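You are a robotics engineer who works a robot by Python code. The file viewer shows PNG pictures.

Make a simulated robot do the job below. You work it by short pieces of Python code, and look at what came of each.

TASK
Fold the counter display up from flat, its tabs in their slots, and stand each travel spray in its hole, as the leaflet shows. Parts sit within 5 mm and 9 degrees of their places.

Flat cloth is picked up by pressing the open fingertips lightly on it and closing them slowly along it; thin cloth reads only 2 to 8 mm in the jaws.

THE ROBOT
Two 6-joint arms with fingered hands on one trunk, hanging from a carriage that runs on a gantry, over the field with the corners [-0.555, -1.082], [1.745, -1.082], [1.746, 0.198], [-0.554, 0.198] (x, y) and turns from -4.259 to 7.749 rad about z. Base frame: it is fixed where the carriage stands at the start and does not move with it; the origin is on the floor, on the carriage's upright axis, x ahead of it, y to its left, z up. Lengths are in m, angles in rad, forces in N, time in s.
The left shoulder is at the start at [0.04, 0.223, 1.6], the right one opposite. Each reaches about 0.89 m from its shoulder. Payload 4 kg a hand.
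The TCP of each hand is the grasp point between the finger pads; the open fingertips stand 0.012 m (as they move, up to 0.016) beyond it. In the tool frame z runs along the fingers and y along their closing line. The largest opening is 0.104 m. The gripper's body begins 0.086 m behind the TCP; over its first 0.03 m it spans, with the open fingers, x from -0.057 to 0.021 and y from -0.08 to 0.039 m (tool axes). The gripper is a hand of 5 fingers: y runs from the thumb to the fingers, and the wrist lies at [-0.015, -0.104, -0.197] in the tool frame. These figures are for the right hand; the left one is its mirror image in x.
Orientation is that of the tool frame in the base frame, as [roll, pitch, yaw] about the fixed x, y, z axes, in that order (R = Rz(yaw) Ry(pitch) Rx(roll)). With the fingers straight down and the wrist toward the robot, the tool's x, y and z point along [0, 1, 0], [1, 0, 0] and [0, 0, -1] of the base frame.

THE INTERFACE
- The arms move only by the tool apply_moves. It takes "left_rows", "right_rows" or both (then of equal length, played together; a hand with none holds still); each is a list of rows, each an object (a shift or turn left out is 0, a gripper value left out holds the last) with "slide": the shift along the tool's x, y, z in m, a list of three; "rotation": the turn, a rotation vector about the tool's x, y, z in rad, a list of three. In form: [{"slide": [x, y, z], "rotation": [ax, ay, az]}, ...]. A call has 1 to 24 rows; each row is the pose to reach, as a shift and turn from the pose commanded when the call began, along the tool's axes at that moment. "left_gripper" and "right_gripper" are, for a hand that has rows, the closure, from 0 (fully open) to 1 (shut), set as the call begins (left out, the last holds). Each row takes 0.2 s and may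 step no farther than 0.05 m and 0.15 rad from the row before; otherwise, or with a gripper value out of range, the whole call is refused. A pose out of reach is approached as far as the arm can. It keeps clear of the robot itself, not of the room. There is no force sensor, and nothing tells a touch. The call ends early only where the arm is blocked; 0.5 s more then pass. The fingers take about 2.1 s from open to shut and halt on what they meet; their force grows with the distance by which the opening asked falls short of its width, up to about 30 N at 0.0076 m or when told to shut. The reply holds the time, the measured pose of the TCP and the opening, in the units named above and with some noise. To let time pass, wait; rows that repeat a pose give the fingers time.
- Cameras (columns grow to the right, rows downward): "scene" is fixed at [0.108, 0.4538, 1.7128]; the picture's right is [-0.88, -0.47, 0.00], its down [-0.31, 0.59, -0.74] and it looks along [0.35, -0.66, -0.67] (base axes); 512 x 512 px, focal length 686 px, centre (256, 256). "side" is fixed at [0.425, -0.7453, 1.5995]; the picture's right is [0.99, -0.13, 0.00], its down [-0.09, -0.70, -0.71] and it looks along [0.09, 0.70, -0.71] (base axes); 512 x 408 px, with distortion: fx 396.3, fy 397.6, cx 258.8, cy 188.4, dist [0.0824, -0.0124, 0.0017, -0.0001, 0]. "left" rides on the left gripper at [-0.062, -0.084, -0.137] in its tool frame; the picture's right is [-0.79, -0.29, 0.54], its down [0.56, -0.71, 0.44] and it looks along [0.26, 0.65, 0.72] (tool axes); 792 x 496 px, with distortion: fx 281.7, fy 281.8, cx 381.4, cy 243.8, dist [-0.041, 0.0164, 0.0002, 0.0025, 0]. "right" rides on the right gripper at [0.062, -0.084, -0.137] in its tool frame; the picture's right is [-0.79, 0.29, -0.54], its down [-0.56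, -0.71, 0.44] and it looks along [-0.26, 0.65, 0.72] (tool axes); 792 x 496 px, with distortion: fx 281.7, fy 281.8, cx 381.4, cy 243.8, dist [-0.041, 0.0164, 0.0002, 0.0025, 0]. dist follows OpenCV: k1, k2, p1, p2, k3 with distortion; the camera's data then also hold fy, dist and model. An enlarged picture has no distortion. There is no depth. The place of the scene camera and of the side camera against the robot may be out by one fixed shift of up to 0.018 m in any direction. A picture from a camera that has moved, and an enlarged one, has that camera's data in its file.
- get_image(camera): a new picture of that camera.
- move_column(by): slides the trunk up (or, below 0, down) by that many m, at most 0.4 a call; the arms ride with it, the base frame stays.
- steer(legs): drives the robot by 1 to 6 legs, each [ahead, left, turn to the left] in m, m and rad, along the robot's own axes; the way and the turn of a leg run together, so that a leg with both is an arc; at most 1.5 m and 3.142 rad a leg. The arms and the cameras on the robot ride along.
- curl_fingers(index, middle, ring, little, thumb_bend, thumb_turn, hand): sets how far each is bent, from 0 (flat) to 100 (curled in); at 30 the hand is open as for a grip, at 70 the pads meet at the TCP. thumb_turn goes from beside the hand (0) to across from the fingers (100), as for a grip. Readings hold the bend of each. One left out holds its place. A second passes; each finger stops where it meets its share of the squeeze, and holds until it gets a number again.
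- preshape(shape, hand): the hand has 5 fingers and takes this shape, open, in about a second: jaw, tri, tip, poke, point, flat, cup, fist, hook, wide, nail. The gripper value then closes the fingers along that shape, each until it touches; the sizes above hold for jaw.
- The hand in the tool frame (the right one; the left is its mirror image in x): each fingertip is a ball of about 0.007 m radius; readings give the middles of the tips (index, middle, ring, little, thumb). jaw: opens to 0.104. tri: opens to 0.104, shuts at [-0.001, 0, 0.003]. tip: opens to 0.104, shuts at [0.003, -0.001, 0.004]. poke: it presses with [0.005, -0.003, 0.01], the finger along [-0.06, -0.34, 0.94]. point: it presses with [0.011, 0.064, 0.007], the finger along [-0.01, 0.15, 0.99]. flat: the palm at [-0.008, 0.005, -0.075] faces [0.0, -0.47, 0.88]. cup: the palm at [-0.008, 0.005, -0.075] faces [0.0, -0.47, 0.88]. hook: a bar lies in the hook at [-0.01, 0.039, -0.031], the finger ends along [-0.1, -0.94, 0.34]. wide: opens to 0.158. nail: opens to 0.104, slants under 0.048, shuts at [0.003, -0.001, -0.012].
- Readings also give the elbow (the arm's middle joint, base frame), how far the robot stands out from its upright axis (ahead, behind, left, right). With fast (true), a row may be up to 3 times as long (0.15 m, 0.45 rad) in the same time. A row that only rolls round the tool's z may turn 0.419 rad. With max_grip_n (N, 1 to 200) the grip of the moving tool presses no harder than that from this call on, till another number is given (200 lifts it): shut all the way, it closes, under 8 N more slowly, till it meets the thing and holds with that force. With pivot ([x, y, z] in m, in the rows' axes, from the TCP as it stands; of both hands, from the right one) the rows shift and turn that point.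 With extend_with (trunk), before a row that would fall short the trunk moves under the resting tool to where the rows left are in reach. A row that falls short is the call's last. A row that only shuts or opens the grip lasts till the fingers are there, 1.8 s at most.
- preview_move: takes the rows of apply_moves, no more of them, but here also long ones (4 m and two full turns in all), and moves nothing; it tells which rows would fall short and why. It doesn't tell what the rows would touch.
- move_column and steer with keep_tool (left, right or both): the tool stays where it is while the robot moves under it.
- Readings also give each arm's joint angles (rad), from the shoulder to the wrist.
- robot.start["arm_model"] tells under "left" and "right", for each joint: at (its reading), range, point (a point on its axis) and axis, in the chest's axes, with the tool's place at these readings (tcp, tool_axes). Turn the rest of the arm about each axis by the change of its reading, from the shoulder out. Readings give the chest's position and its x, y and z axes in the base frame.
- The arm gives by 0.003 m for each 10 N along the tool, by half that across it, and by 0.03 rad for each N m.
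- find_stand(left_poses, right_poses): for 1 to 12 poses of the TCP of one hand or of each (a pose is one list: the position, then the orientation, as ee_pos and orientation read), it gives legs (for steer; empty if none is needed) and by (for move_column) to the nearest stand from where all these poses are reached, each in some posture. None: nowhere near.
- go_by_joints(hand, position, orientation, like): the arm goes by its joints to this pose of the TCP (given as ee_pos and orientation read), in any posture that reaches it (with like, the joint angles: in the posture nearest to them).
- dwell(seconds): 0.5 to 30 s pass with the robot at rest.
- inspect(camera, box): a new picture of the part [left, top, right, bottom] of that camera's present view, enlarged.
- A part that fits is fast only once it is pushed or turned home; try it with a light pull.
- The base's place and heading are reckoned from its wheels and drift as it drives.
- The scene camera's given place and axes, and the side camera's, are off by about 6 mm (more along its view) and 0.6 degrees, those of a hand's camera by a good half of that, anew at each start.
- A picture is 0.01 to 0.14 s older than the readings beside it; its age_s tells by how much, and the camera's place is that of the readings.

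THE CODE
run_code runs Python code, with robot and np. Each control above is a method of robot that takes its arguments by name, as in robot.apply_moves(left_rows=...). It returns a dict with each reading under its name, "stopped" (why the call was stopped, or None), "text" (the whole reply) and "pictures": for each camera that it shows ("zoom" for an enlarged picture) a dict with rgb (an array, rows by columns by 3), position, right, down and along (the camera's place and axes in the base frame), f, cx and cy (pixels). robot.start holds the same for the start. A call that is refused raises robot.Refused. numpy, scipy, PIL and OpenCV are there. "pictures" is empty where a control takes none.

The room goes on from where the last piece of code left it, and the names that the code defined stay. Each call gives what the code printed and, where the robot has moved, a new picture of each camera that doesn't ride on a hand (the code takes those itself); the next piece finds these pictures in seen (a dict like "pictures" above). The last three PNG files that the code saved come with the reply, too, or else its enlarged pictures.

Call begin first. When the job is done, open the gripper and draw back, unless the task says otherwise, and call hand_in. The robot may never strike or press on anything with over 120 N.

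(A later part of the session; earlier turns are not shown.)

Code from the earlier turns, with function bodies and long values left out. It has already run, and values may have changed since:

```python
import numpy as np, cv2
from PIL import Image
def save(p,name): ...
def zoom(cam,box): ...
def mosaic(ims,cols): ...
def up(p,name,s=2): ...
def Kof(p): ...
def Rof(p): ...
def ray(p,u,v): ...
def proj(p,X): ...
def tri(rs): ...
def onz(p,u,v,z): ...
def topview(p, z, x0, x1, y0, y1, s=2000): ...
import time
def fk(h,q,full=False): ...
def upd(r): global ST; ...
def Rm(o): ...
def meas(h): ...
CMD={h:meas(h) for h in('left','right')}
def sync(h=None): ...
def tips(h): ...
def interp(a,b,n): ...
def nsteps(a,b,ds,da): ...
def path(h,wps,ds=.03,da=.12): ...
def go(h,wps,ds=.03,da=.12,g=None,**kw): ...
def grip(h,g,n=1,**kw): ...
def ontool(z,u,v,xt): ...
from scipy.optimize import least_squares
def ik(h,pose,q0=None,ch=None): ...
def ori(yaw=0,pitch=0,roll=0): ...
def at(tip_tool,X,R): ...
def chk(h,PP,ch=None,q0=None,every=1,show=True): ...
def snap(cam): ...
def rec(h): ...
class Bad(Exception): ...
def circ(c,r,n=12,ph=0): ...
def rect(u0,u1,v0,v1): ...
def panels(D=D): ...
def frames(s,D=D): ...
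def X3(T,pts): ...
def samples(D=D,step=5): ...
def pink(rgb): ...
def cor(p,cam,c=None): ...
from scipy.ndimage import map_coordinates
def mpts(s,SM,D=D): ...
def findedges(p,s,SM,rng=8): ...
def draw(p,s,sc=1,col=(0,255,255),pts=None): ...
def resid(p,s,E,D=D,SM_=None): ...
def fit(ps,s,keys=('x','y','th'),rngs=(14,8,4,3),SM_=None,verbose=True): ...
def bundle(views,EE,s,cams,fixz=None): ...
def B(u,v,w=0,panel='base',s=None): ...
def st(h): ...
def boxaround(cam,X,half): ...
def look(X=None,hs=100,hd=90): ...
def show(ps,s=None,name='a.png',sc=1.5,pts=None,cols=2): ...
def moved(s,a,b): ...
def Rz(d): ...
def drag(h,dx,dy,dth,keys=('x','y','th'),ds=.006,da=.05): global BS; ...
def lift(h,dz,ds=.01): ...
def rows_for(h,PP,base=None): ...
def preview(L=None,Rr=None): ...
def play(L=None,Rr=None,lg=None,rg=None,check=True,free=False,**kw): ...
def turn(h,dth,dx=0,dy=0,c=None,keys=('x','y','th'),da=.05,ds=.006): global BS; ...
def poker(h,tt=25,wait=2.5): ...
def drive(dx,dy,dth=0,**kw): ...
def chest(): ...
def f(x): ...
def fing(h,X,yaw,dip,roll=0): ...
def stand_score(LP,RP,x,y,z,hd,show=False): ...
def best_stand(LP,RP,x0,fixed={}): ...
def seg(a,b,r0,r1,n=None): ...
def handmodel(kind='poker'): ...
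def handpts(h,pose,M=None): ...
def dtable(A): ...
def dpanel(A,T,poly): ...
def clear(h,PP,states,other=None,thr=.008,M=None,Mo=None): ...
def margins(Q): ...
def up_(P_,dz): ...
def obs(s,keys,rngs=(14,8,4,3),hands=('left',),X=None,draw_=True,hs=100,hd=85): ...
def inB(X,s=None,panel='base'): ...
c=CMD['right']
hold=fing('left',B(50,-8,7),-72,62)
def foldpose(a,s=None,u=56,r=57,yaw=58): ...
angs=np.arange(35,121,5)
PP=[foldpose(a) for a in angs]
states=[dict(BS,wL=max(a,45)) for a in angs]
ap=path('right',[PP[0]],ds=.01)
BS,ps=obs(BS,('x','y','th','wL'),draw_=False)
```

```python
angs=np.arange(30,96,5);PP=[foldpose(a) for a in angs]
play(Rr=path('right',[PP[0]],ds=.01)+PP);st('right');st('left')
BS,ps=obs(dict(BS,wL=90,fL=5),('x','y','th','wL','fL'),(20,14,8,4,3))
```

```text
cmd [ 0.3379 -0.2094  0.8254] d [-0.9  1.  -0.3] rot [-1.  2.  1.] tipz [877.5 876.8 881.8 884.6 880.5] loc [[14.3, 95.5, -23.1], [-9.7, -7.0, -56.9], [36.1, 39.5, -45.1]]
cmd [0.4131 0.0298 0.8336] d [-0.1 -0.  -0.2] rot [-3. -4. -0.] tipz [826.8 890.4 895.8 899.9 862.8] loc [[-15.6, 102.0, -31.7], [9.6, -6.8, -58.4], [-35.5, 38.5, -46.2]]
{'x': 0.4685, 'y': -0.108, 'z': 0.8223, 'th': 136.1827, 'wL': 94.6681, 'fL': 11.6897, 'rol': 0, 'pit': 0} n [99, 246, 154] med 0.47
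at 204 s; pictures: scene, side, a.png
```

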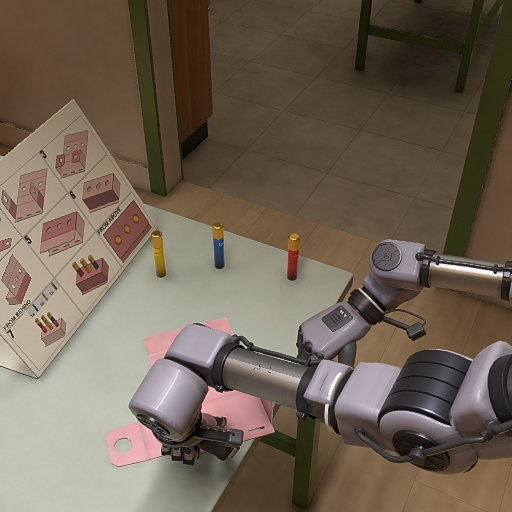

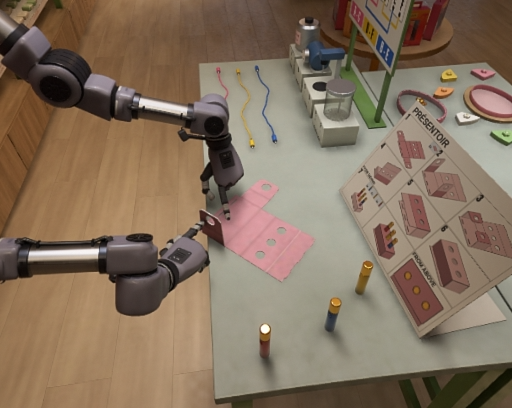

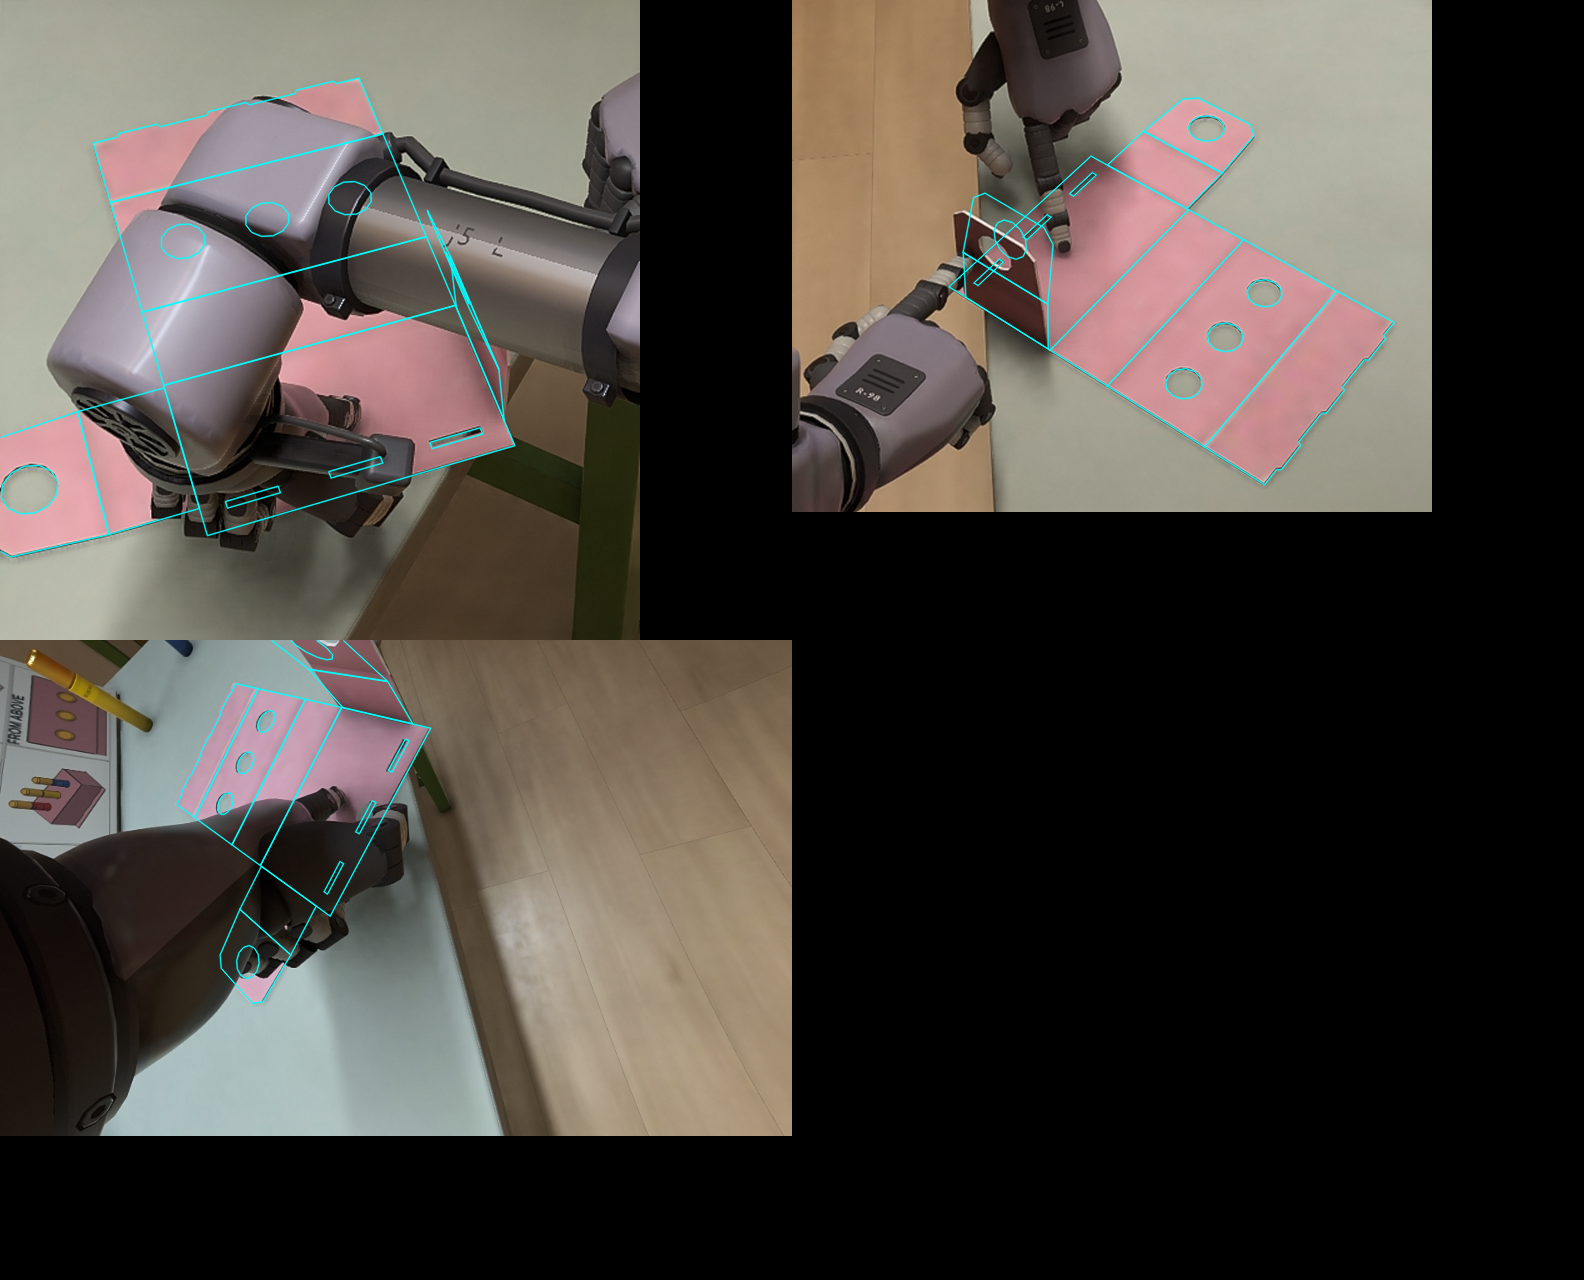

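```python
from matplotlib.path import Path as MPath
```

```text
Traceback (most recent call last):
  File "code43", line 2, in <module>
    from matplotlib.path import Path as MPath
ModuleNotFoundError: No module named 'matplotlib'
at 204 s; pictures: none, as the robot has not moved
```

```python
def inpoly(P2,poly):
    poly=np.array(poly,float);x,y=P2[:,0:1],P2[:,1:2];a=poly[None];b=np.roll(poly,-1,0)[None]
    c=((a[...,1]>y)!=(b[...,1]>y))&(x<(b[...,0]-a[...,0])*(y-a[...,1])/(b[...,1]-a[...,1]+1e-12)+a[...,0]);return c.sum(1)%2==1
def samples(D=D,step=4):
    out=[];Pn=panels(D);hw=D['hw'];v1=hw+D['sh']
    for n,(poly,holes) in Pn.items():
        for k,pl in enumerate([poly]+holes):
            pl=np.array(pl,float);area=np.sum(pl[:,0]*np.roll(pl[:,1],-1)-pl[:,1]*np.roll(pl[:,0],-1))
            if k>0 and n=='base': continue
            for a,b in zip(pl,np.roll(pl,-1,0)):
                L=np.linalg.norm(b-a)
                if L<5: continue
                t=(b-a)/L;nr=np.array([t[1],-t[0]])*np.sign(area)*(1 if k==0 else -1);m=max(1,int(L/step))
                for i in range(m):
                    q=a+(b-a)*(i+.5)/m;o_=(q+nr*.5)[None]
                    hinge=[m_ for m_ in Pn if m_!=n and inpoly(o_,Pn[m_][0])[0]]
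                    if hinge:
                        order=['base','wL','fL','wR','fR','back','top','front']
                        if order.index(n)<order.index(hinge[0]): continue
                        out.append((n,q,nr,n))
                    else: out.append((n,q,nr,None))
    return out
SM=samples();PN=panels()
SMn=np.array([a[0] for a in SM]);SMuv=np.array([a[1] for a in SM]);SMnr=np.array([a[2] for a in SM]);SMh=np.array([a[3] or '' for a in SM])
TH=1.5
def mp(s,idx=None):
    F=frames(s);idx=np.arange(len(SM)) if idx is None else idx
    X=np.zeros((len(idx),3));X2=X.copy();N=X.copy();nm=SMn[idx]
    for n in F:
        m=nm==n
        if m.any(): X[m]=X3(F[n],SMuv[idx[m]]);X2[m]=X3(F[n],SMuv[idx[m]]+SMnr[idx[m]]*.5);N[m]=F[n][:3,2]*1000
    return X,X2,N,F
def visible(p,s,X,F,hands=True):
    o=np.array(p['position']);vis=np.ones(len(X),bool)
    for n,T in F.items():
        Lo=((o-T[:3,3])@T[:3,:3]*1e6)[None];L=(X-T[:3,3])@T[:3,:3]*1e6
        cr=(Lo[:,2]*L[:,2]<0)&(np.abs(L[:,2])>1.)
        if not cr.any(): continue
        t=L[cr,2]/(L[cr,2]-Lo[0,2]);Q=L[cr,:2]+(Lo[:,:2]-L[cr,:2])*t[:,None];hit=inpoly(Q,PN[n][0])
        for hl in PN[n][1]: hit&=~inpoly(Q,hl)
        vis[np.where(cr)[0][hit]]=False
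    return vis
def prep(p):
    if 'M' not in p:
        g=cv2.GaussianBlur(np.asarray(p['rgb']).astype(np.float32),(0,0),.8);p['M']=pink(g);p['Lg']=np.log(g.mean(-1)+10)*30
    return p['M'],p['Lg']
def prof(p,s,ts):
    X,X2,N,F=mp(s);a=proj(p,X);t3=np.cross(N,X2-X);tn=proj(p,X+t3)-a;n=np.c_[tn[:,1],-tn[:,0]];n/=np.linalg.norm(n,axis=1)[:,None]+1e-9
    n*=np.where(np.sum(n*(proj(p,X2)-a),1)<0,-1,1)[:,None]
    M,Lg=prep(p);H,W_=M.shape
    ok=(a[:,0]>4)&(a[:,0]<W_-5)&(a[:,1]>4)&(a[:,1]<H-5)&(((X-p['position'])@p['along'])>.03)&visible(p,s,X,F)
    ok&=np.array([h=='' or abs(s.get(h,0))>45 for h in SMh])
    idx=np.where(ok)[0];pp=a[idx,None,:]+n[idx,None,:]*ts[None,:,None]
    return idx,a[idx],n[idx],map_coordinates(M,[pp[...,1],pp[...,0]],order=1,mode='nearest'),map_coordinates(Lg,[pp[...,1],pp[...,0]],order=1,mode='nearest')
def findedges2(p,s,rng):
    ts=np.arange(-rng-2.5,rng+2.51,.5);idx,a,n,m,l=prof(p,s,ts);k=10
    dm=m[:,:-k]-m[:,k:];dl=l[:,:-k]-l[:,k:];ishinge=(SMh[idx]!='')[:,None]
    g=np.hypot(np.where(ishinge,np.abs(dm),np.maximum(dm,0)),dl*.8)*((m[:,:-k]>8)|(ishinge&(m[:,k:]>8)))
    tc=ts[k//2:-k//2];j=np.argmax(np.minimum(g,20)+.05*g-(6/max(rng,3))*np.abs(tc),1);res=[]
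    for r_,jj in enumerate(j):
        lo=max(0,jj-5);jj=lo+np.argmax(g[r_,lo:jj+6])
        if g[r_,jj]<6: continue
        d=np.diff(m[r_,jj:jj+k+1])*(-dm[r_,jj])+.64*np.diff(l[r_,jj:jj+k+1])*(-dl[r_,jj]);d=np.maximum(d,0)
        t=np.sum(d*(ts[jj:jj+k]+.25))/(d.sum()+1e-9);res.append((idx[r_],*(a[r_]+n[r_]*t),*n[r_]))
    return np.array(res).reshape(-1,5)
def score(ps,s):
    tot=0
    for p in ps:
        idx,a,n,m,l=prof(p,s,np.array([-2.5,2.5]));g=np.hypot(np.maximum(m[:,0]-m[:,1],0),(l[:,0]-l[:,1])*.8)*(m[:,0]>8);tot+=np.minimum(g,15).sum()
    return tot
def grid(ps,s,**rg):
    import itertools
    ks=list(rg);best=max(((score(ps,dict(s,**dict(zip(ks,v)))),v) for v in itertools.product(*rg.values())),key=lambda t:t[0])
    print('grid',ks,best[1]);return dict(s,**dict(zip(ks,map(float,best[1]))))
def fit(ps,s,keys=('x','y','th'),rngs=(14,8,4,3),verbose=True):
    s=dict(s)
    for rg in rngs:
        Es=[findedges2(p,s,rg) for p in ps]
        def f(x):
            t=dict(s);t.update(zip(keys,x));out=[]
            for p,E in zip(ps,Es):
                if len(E): out.append(np.sum((proj(p,mp(t,E[:,0].astype(int))[0])-E[:,1:3])*E[:,3:5],1))
            return np.concatenate(out)
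        o=least_squares(f,[s.get(k,0) for k in keys],loss='cauchy',f_scale=max(1.,rg/4),x_scale=[.001 if k in 'xyz' else .5 for k in keys],ftol=1e-5,xtol=1e-6);s.update(zip(keys,map(float,o.x)))
    if verbose: print({k:round(v,4 if k in 'xyz' else 1) for k,v in s.items() if v},'n',[len(E) for E in Es],'med',np.round(np.median(np.abs(o.fun)),2))
    return s
t=time.time();S_=grid(ps,BS,wL=np.arange(74,100,2),fL=np.arange(-2,14,4));S_=fit(ps,S_,('x','y','th','wL','fL'),(5,3));print(time.time()-t);BS=S_;show(ps,BS,sc=1.25)
```

```text
grid ['wL', 'fL'] (np.int64(90), np.int64(-2))
{'x': 0.4687, 'y': -0.1077, 'z': 0.8223, 'th': 136.1, 'wL': 89.8, 'fL': -3.8} n [133, 330, 208] med 0.53
1.1430375576019287
at 204 s; pictures: a.png
```

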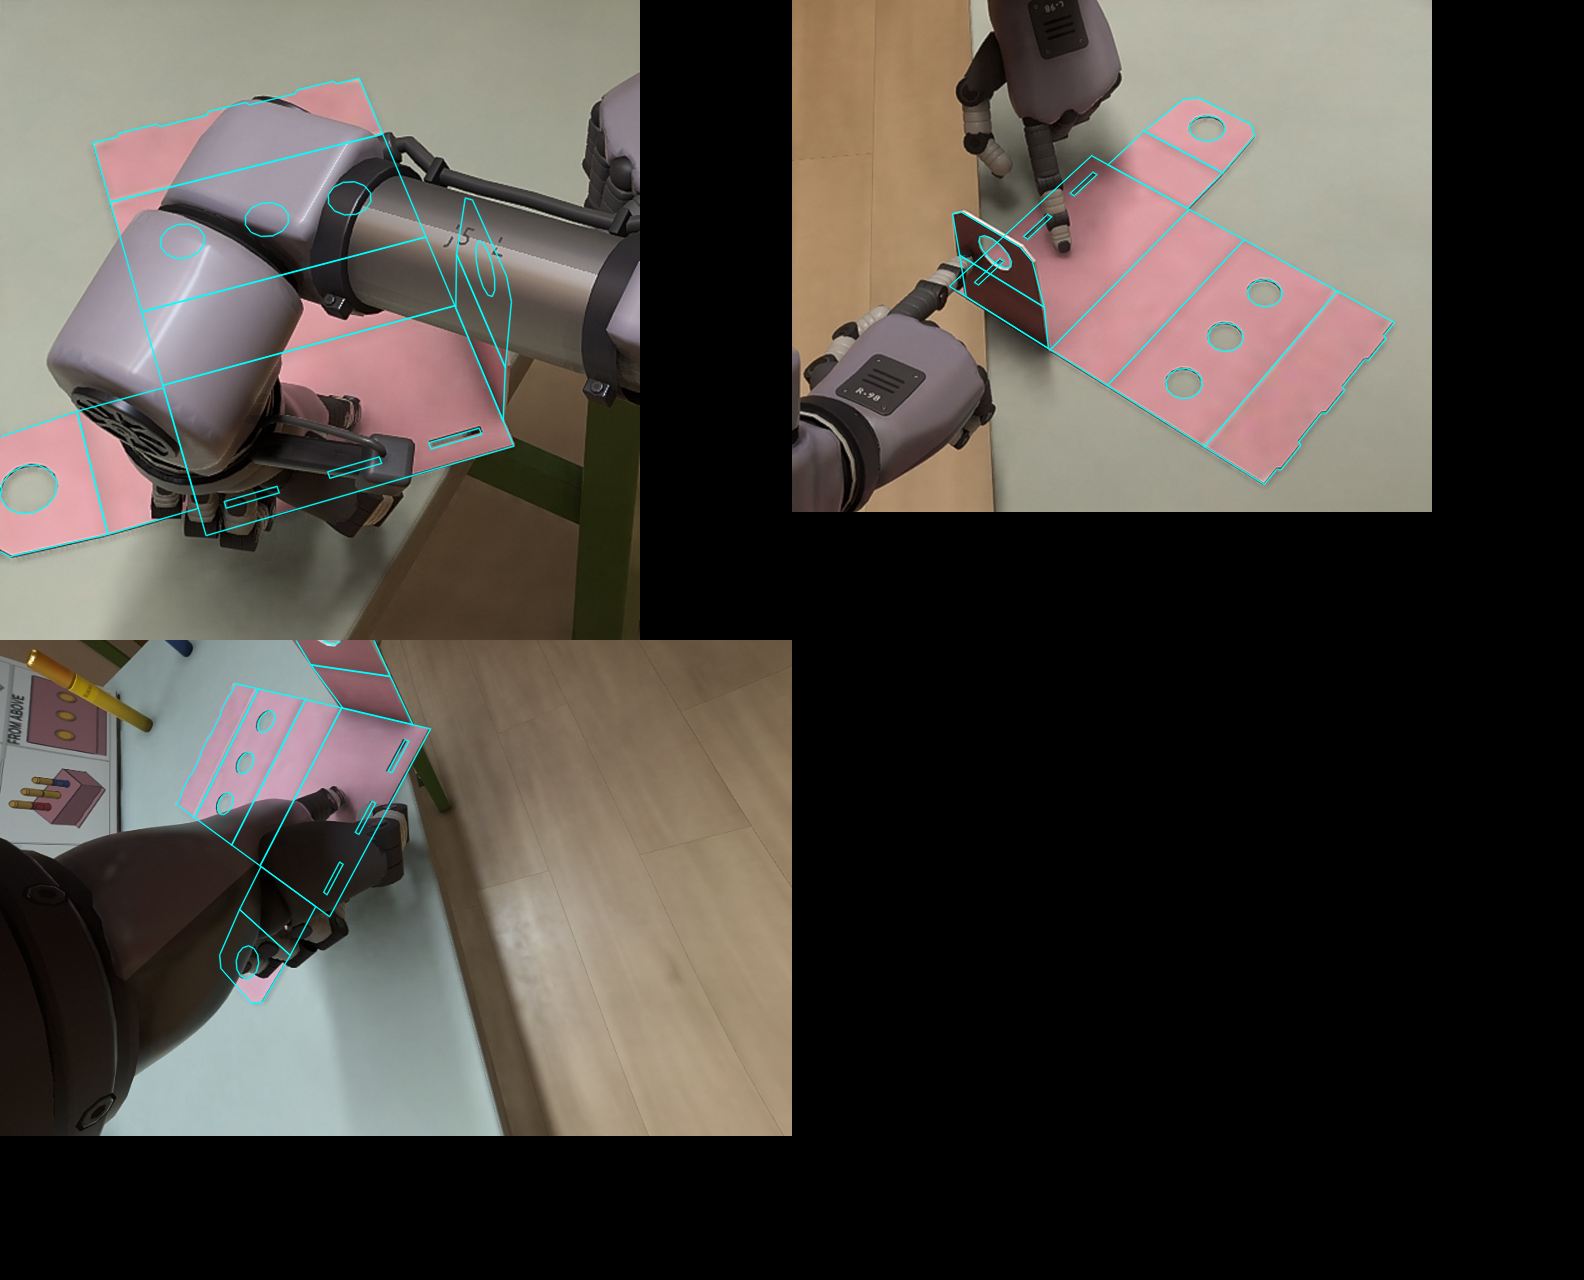

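```python
print(inB(tips('right')[0],panel='wL'),inB(tips('left')[0]))
BS['fL']=0
PP=[foldpose(a,u=54) for a in np.arange(93,114,4)]
play(Rr=path('right',[PP[0]],ds=.006)+PP);st('right');st('left')
ps=look(B(0,0,20),100,85)+[cor(snap('left'),'left')]
S_=fit(ps,BS,('x','y','th'),(8,4));S_=grid(ps,S_,wL=np.arange(95,120,2),fL=np.arange(-2,14,4));S_=fit(ps,S_,('x','y','th','wL','fL'),(5,3));show(ps,S_,sc=1.25)
BS=dict(S_,fL=0)
go('right',[foldpose(a,u=54) for a in (100,85,72,62)],ds=.008)
ps=look(B(0,0,20),100,85)+[cor(snap('left'),'left')]
S_=fit(ps,BS,('x','y','th'),(8,4));S_=grid(ps,S_,wL=np.arange(70,110,2),fL=np.arange(-2,14,4));BS=fit(ps,S_,('x','y','th','wL','fL'),(5,3));show(ps,BS,'b.png',sc=1.25)
```

```text
[[ 56.2188 130.2925 -10.3573]] [[48.8246  3.5677  4.5128]]
cmd [ 0.3552 -0.1944  0.8277] d [-0.5  1.9 -0.2] rot [-2.  0. -6.] tipz [871.7 880.3 885.6 888.6 881.7] loc [[15.1, 91.6, -19.9], [-9.7, -7.0, -56.9], [36.1, 39.5, -45.1]]
cmd [0.4131 0.0298 0.8336] d [ 2.9 -1.7  1.4] rot [-25.  -8.  -2.] tipz [826.5 892.3 897.5 901.6 865.7] loc [[-15.4, 96.3, -25.1], [9.6, -6.8, -58.4], [-35.5, 38.5, -46.2]]
{'x': 0.4681, 'y': -0.1024, 'z': 0.8223, 'th': 135.6, 'wL': 89.8} n [137, 272, 183] med 0.42
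grid ['wL', 'fL'] (np.int64(109), np.int64(2))
{'x': 0.468, 'y': -0.1024, 'z': 0.8223, 'th': 135.6, 'wL': 109.6, 'fL': 3.1} n [152, 314, 235] med 0.43
{'x': 0.4679, 'y': -0.1049, 'z': 0.8223, 'th': 136.2, 'wL': 109.6} n [138, 272, 180] med 0.53
grid ['wL', 'fL'] (np.int64(72), np.int64(-2))
{'x': 0.468, 'y': -0.1049, 'z': 0.8223, 'th': 136.2, 'wL': 70.4, 'fL': 0.0} n [143, 333, 198] med 0.52
at 208 s; pictures: scene, side, a.png, b.png
```

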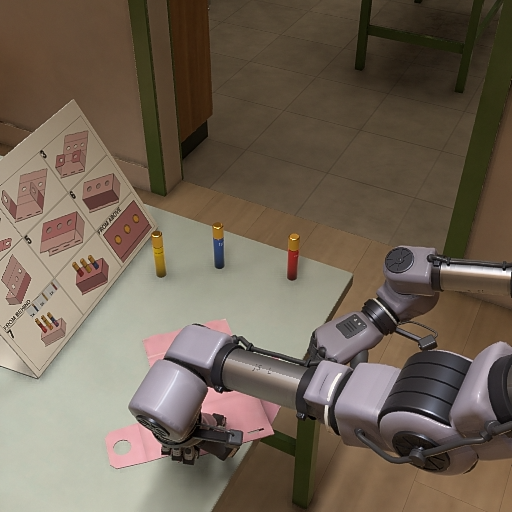

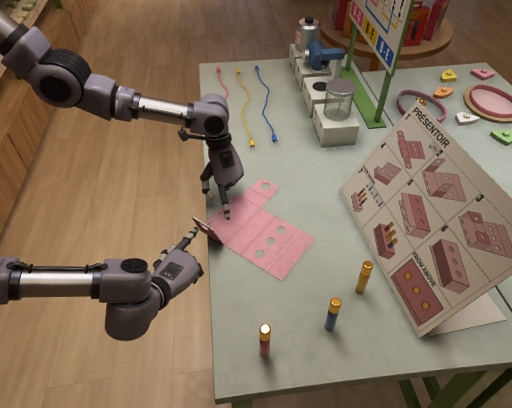

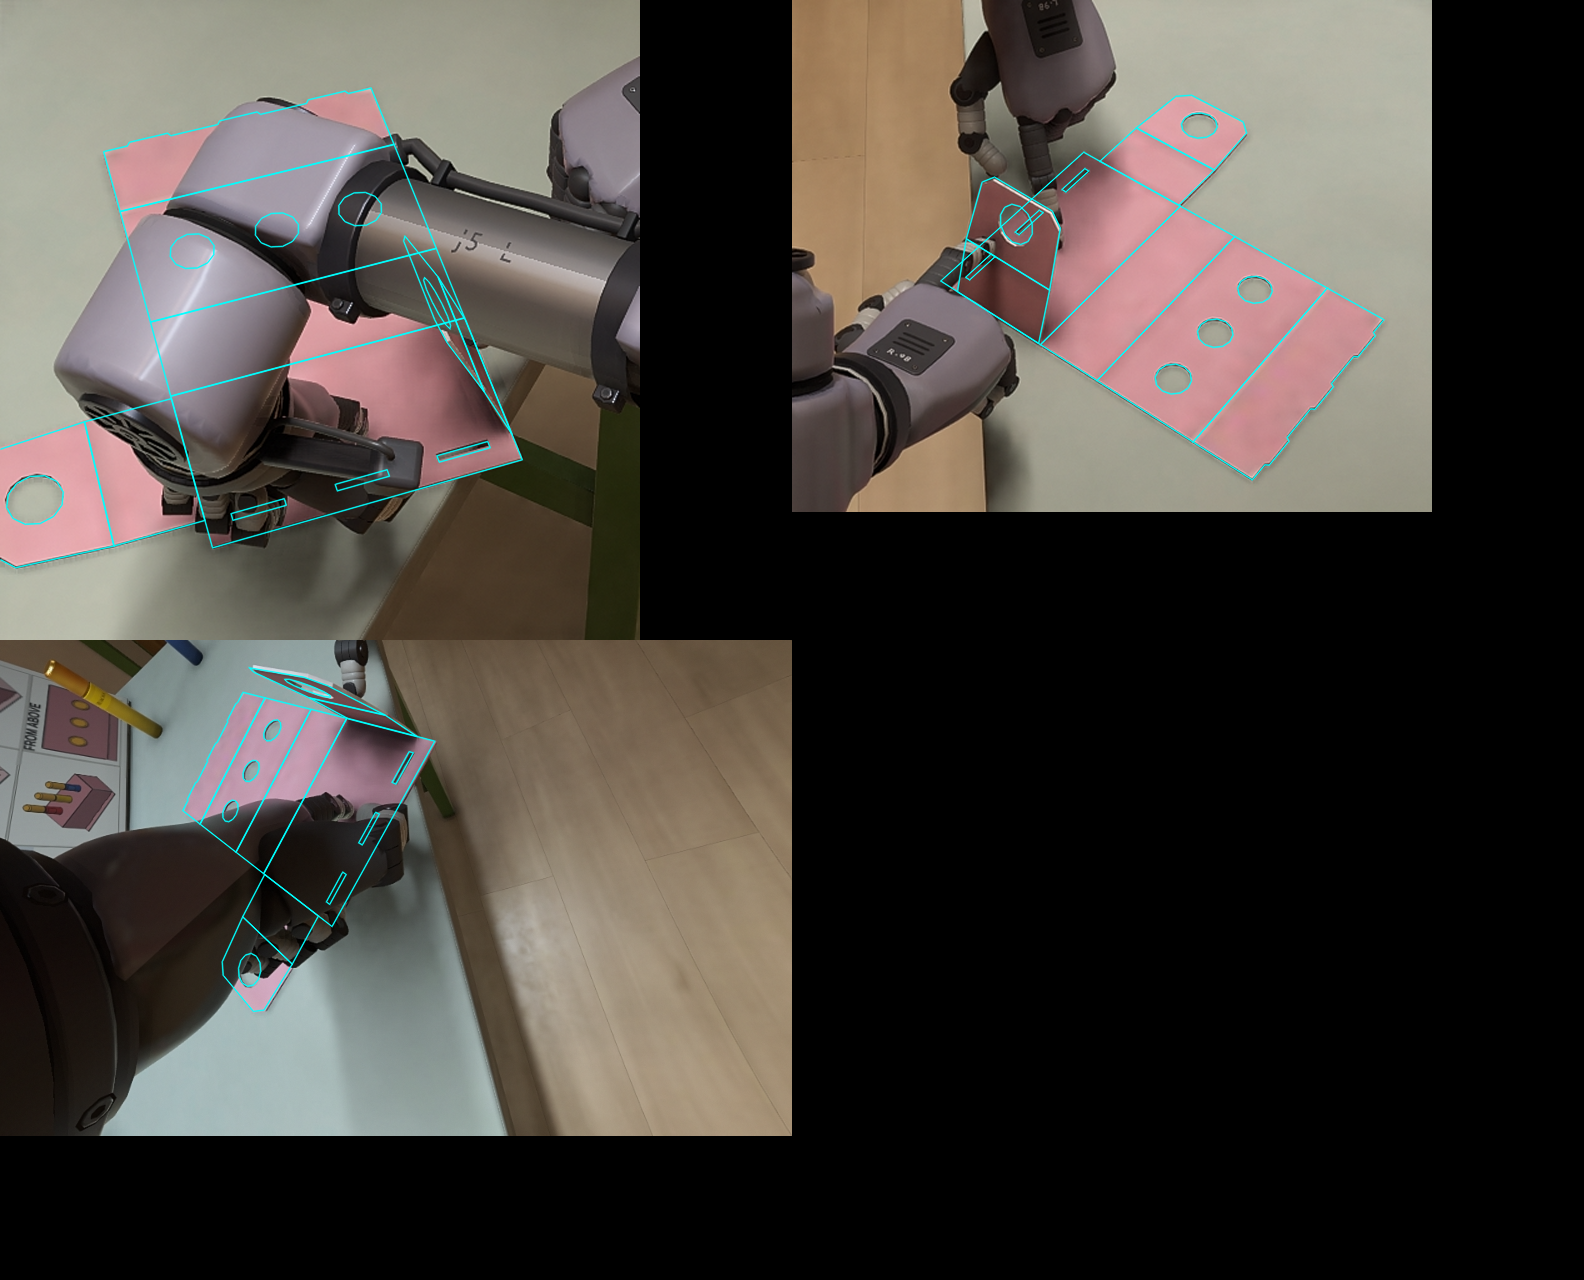

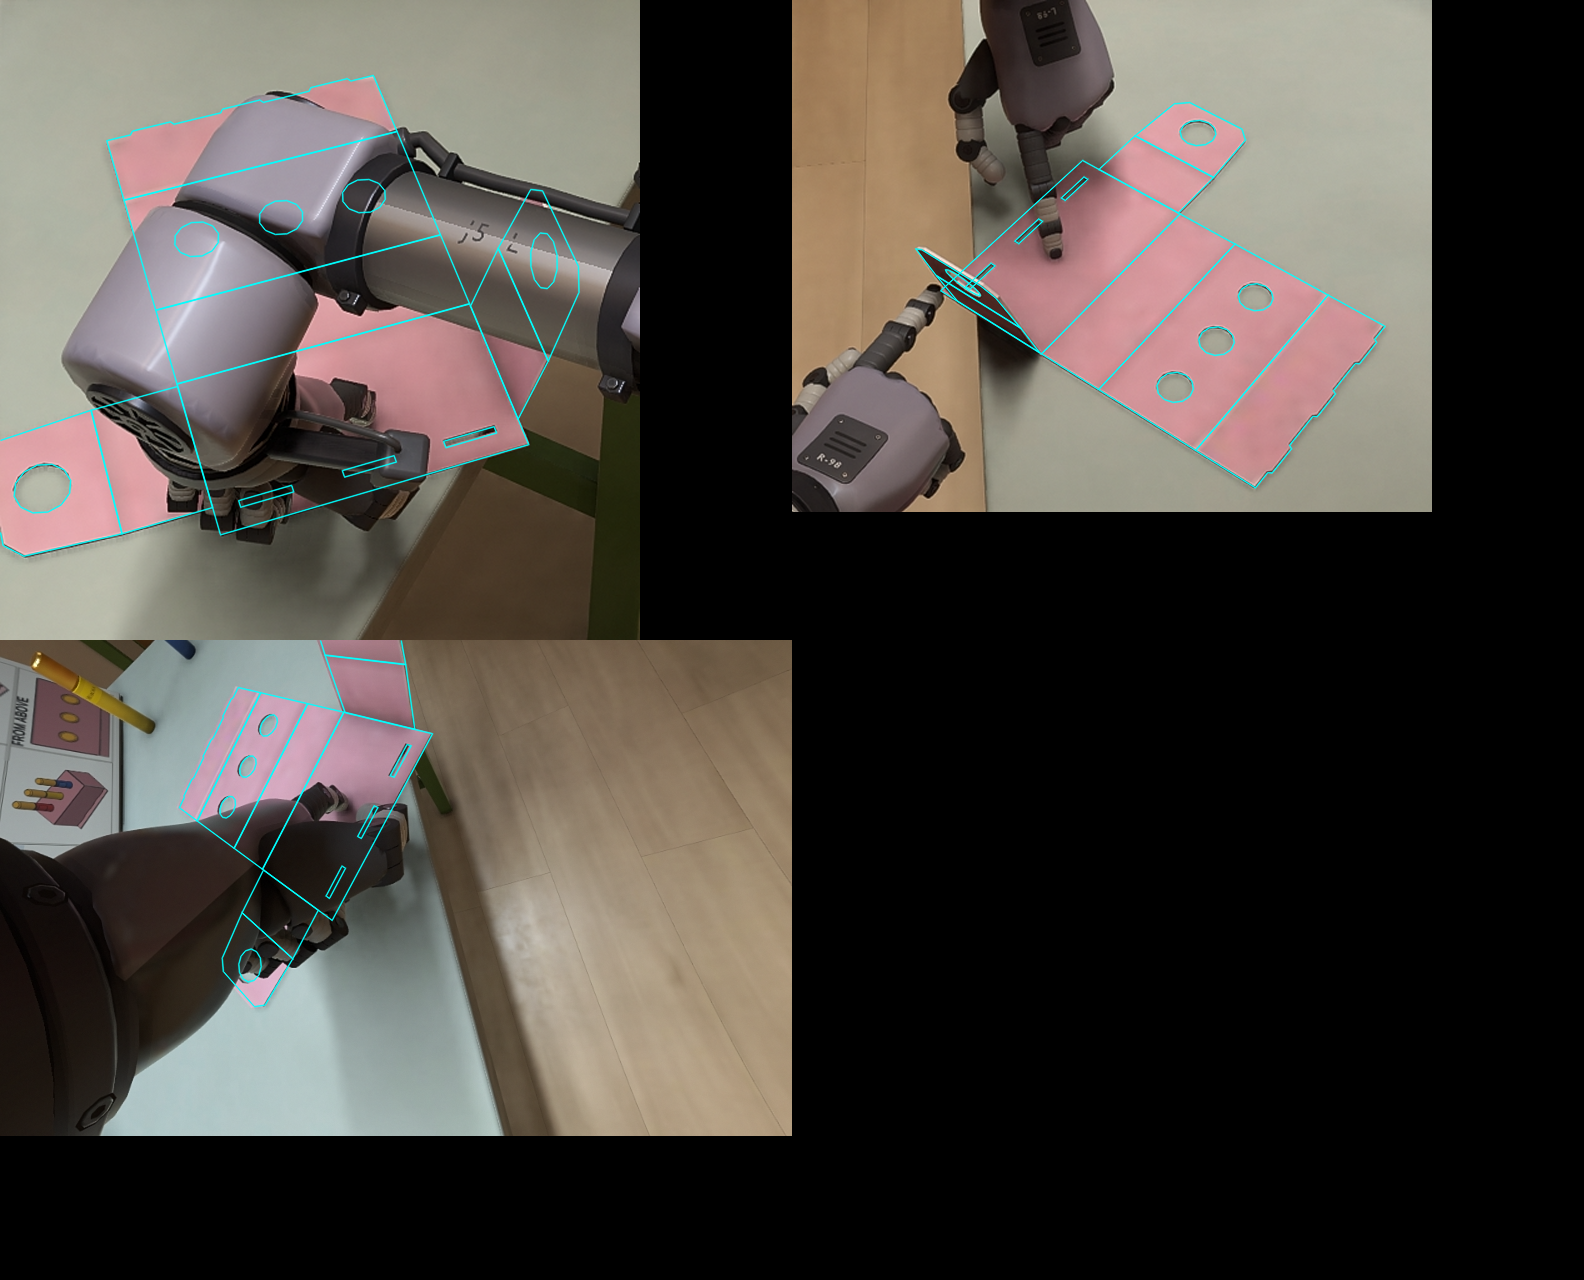

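```python
def obs(s,keys=('x','y','th'),hands=('left',),X=None,name='a.png',hs=100,hd=85,fixed=True,**rg):
    ps=(look(B(0,0,20,s=s) if X is None else X,hs,hd) if fixed else [])+[cor(snap(h),h) for h in hands]
    s=fit(ps,s,('x','y','th'),(16,8,4),verbose=False)
    if rg: s=grid(ps,s,**rg)
    s=fit(ps,s,tuple(dict.fromkeys(('x','y','th')+tuple(keys)+tuple(rg))),(5,3))
    if name: Image.fromarray(mosaic([draw(p,s,1.25 if p['rgb'].shape[1]<600 else 1)[:560] for p in ps],2)).save(name)
    return s,ps
go('right',[foldpose(52,u=54)],ds=.008)
BS,ps=obs(BS,name=None,wL=np.arange(56,80,2));BS['fL']=0
def foldpose(a,s=None,u=54,r=54,yaw=60):
    s=dict(BS if s is None else s,wL=a);return fing('right',B(u,75+r,-8.5,'wL',s),yaw,12+28*np.clip((a-40)/90,0,1))
angs=np.arange(60,141,5);PP=[foldpose(a) for a in angs];states=[dict(BS,wL=max(a,70),fL=4) for a in angs]
clear('right',PP,states,CMD['left']);chk('right',PP);clear('left',[CMD['left']]*len(states),states);print(preview(Rr=PP)[:200])
```

```text
grid ['wL'] (np.int64(70),)
{'x': 0.4679, 'y': -0.105, 'z': 0.8223, 'th': 136.1, 'wL': 70.5, 'fL': 0.0} n [145, 333, 194] med 0.52
right clear: {'tip/fL': (0.8, 16), 'tip/wL': (6.5, 5)}
right maxerr 0.0000 maxstep 0.15 qend [ 0.24 -0.3   0.    1.18  0.3  -1.08 -1.12] min|q6| 0.97 q2min -0.30
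left clear: {'tip/table': (-5.7, 0), 'tip/base': (-7.0, 0), 'index/table': (6.8, 0), 'index/base': (5.5, 0), 'index/fL': (5.8, 16)}
right hand would fall short: row 10, 11, 12, 13, 14, 15, 16, 17 (row 10: the arm would meet the robot's body; short by 0.007 m and 0.052 rad; another posture of the arm reaches the last pose; with ext
at 210 s; pictures: scene, side, 393_zoom.png, 394_zoom.png
```

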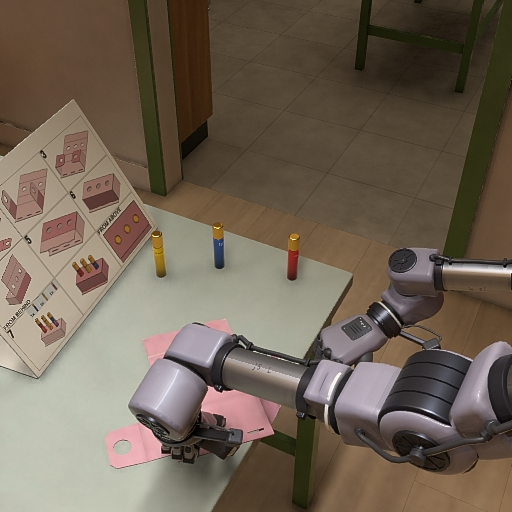

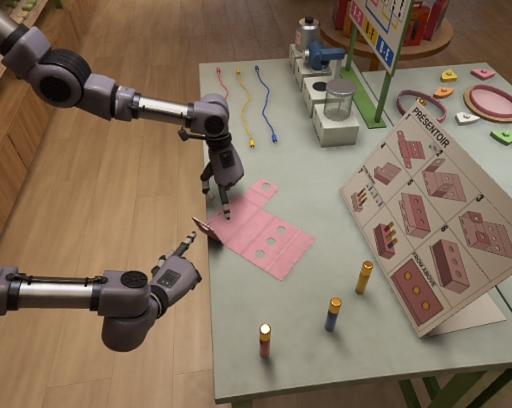

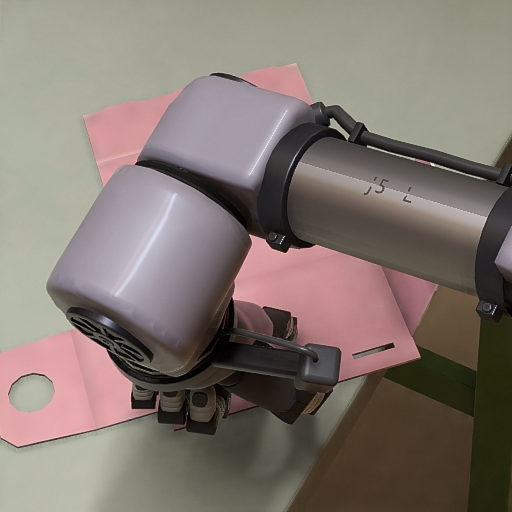

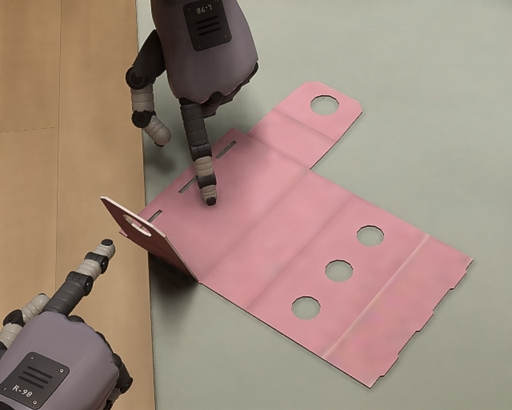

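```python
def foldpose(a,s=None,u=54,r=54,yaw=72):
    s=dict(BS if s is None else s,wL=a);return fing('right',B(u,75+r,-8.5,'wL',s),yaw,14+9*np.clip((a-40)/90,0,1))
angs=np.arange(55,139,4);PP=[foldpose(a) for a in angs];states=[dict(BS,wL=max(a,70),fL=4) for a in angs]
clear('right',PP,states,CMD['left']);chk('right',PP)
play(Rr=path('right',[PP[0]],ds=.01)+PP);st('right');st('left')
S_,ps=obs(BS,wL=np.arange(112,142,2),fL=np.arange(-2,16,4))
```

```text
right clear: {'tip/fL': (0.8, 16), 'tip/wL': (6.5, 12)}
right maxerr 0.0000 maxstep 0.30 qend [ 0.43 -0.13  0.    0.79  0.93 -1.04 -1.64] min|q6| 1.04 q2min -0.13
cmd [ 0.3877 -0.1828  0.8132] d [-0.5  1.5 -0.3] rot [-1. -4.  3.] tipz [864.1 864.9 870.  873.  867.9] loc [[14.0, 94.7, -23.1], [-9.7, -7.0, -56.9], [36.1, 39.5, -45.1]]
cmd [0.4131 0.0298 0.8336] d [ 1.6 -2.7  1.4] rot [-22.  -8.  -3.] tipz [827.  892.3 897.5 901.6 865.5] loc [[-14.6, 96.9, -26.2], [9.6, -6.8, -58.4], [-35.5, 38.5, -46.2]]
grid ['wL', 'fL'] (np.int64(130), np.int64(-2))
{'x': 0.4835, 'y': -0.0874, 'z': 0.8223, 'th': 128.0, 'wL': 132.1, 'fL': -6.6} n [149, 252, 169] med 0.53
at 215 s; pictures: scene, side, a.png
```

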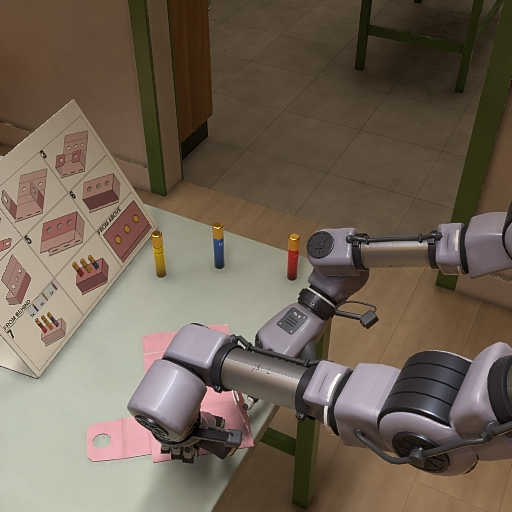

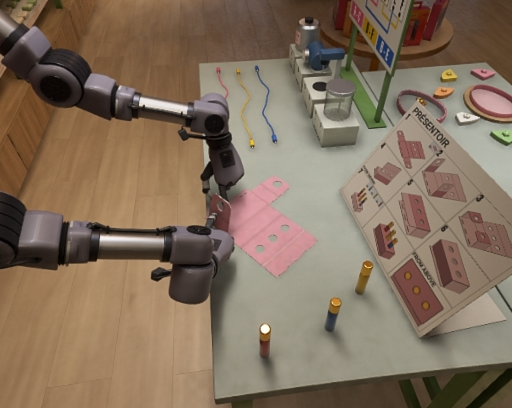

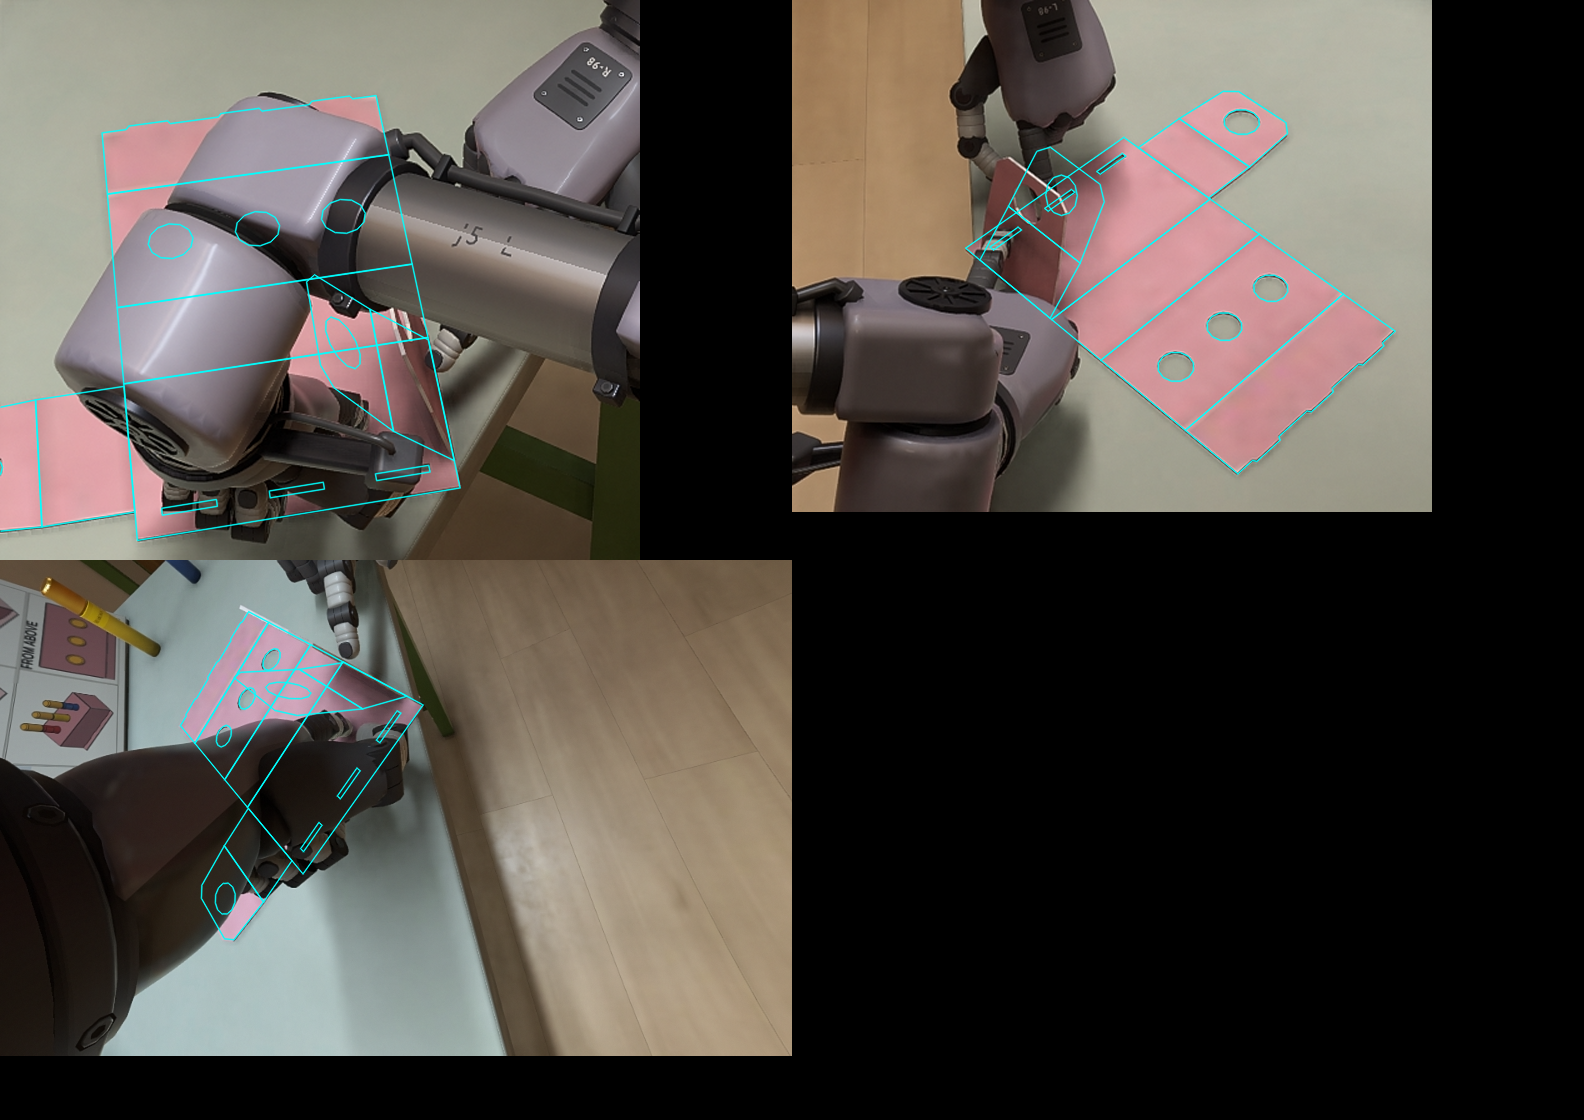

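```python
S_=grid(ps,S_,wL=np.arange(100,120,1),fL=np.arange(-4,20,3));S_=fit(ps,S_,('x','y','th','wL','fL'),(4,3));BS=S_
print(inB(tips('right')[0],panel='wL'),inB(tips('left')[0]))
upd(robot.dwell(seconds=15))
BS,ps=obs(BS,wL=np.arange(100,120,1),fL=np.arange(-4,20,3))
BS['fL']=0
go('right',[foldpose(a) for a in (100,85,72,62,52)],ds=.008)
BS,ps=obs(BS,name='b.png',wL=np.arange(60,100,2),fL=np.arange(-4,10,4))
```

```text
grid ['wL', 'fL'] (np.int64(103), np.int64(2))
{'x': 0.4835, 'y': -0.0875, 'z': 0.8223, 'th': 128.1, 'wL': 102.8, 'fL': 2.5} n [148, 315, 168] med 0.53
[[ 43.7364 116.2229  -7.2919]] [[43.8128 31.8346  4.7111]]
grid ['wL', 'fL'] (np.int64(102), np.int64(-4))
{'x': 0.4846, 'y': -0.085, 'z': 0.8223, 'th': 128.3, 'wL': 100.8, 'fL': 0.4} n [172, 319, 182] med 0.49
grid ['wL', 'fL'] (np.int64(82), np.int64(-4))
{'x': 0.4845, 'y': -0.084, 'z': 0.8223, 'th': 128.2, 'wL': 80.4, 'fL': -0.9} n [170, 336, 207] med 0.55
at 233 s; pictures: scene, side, a.png, b.png
```

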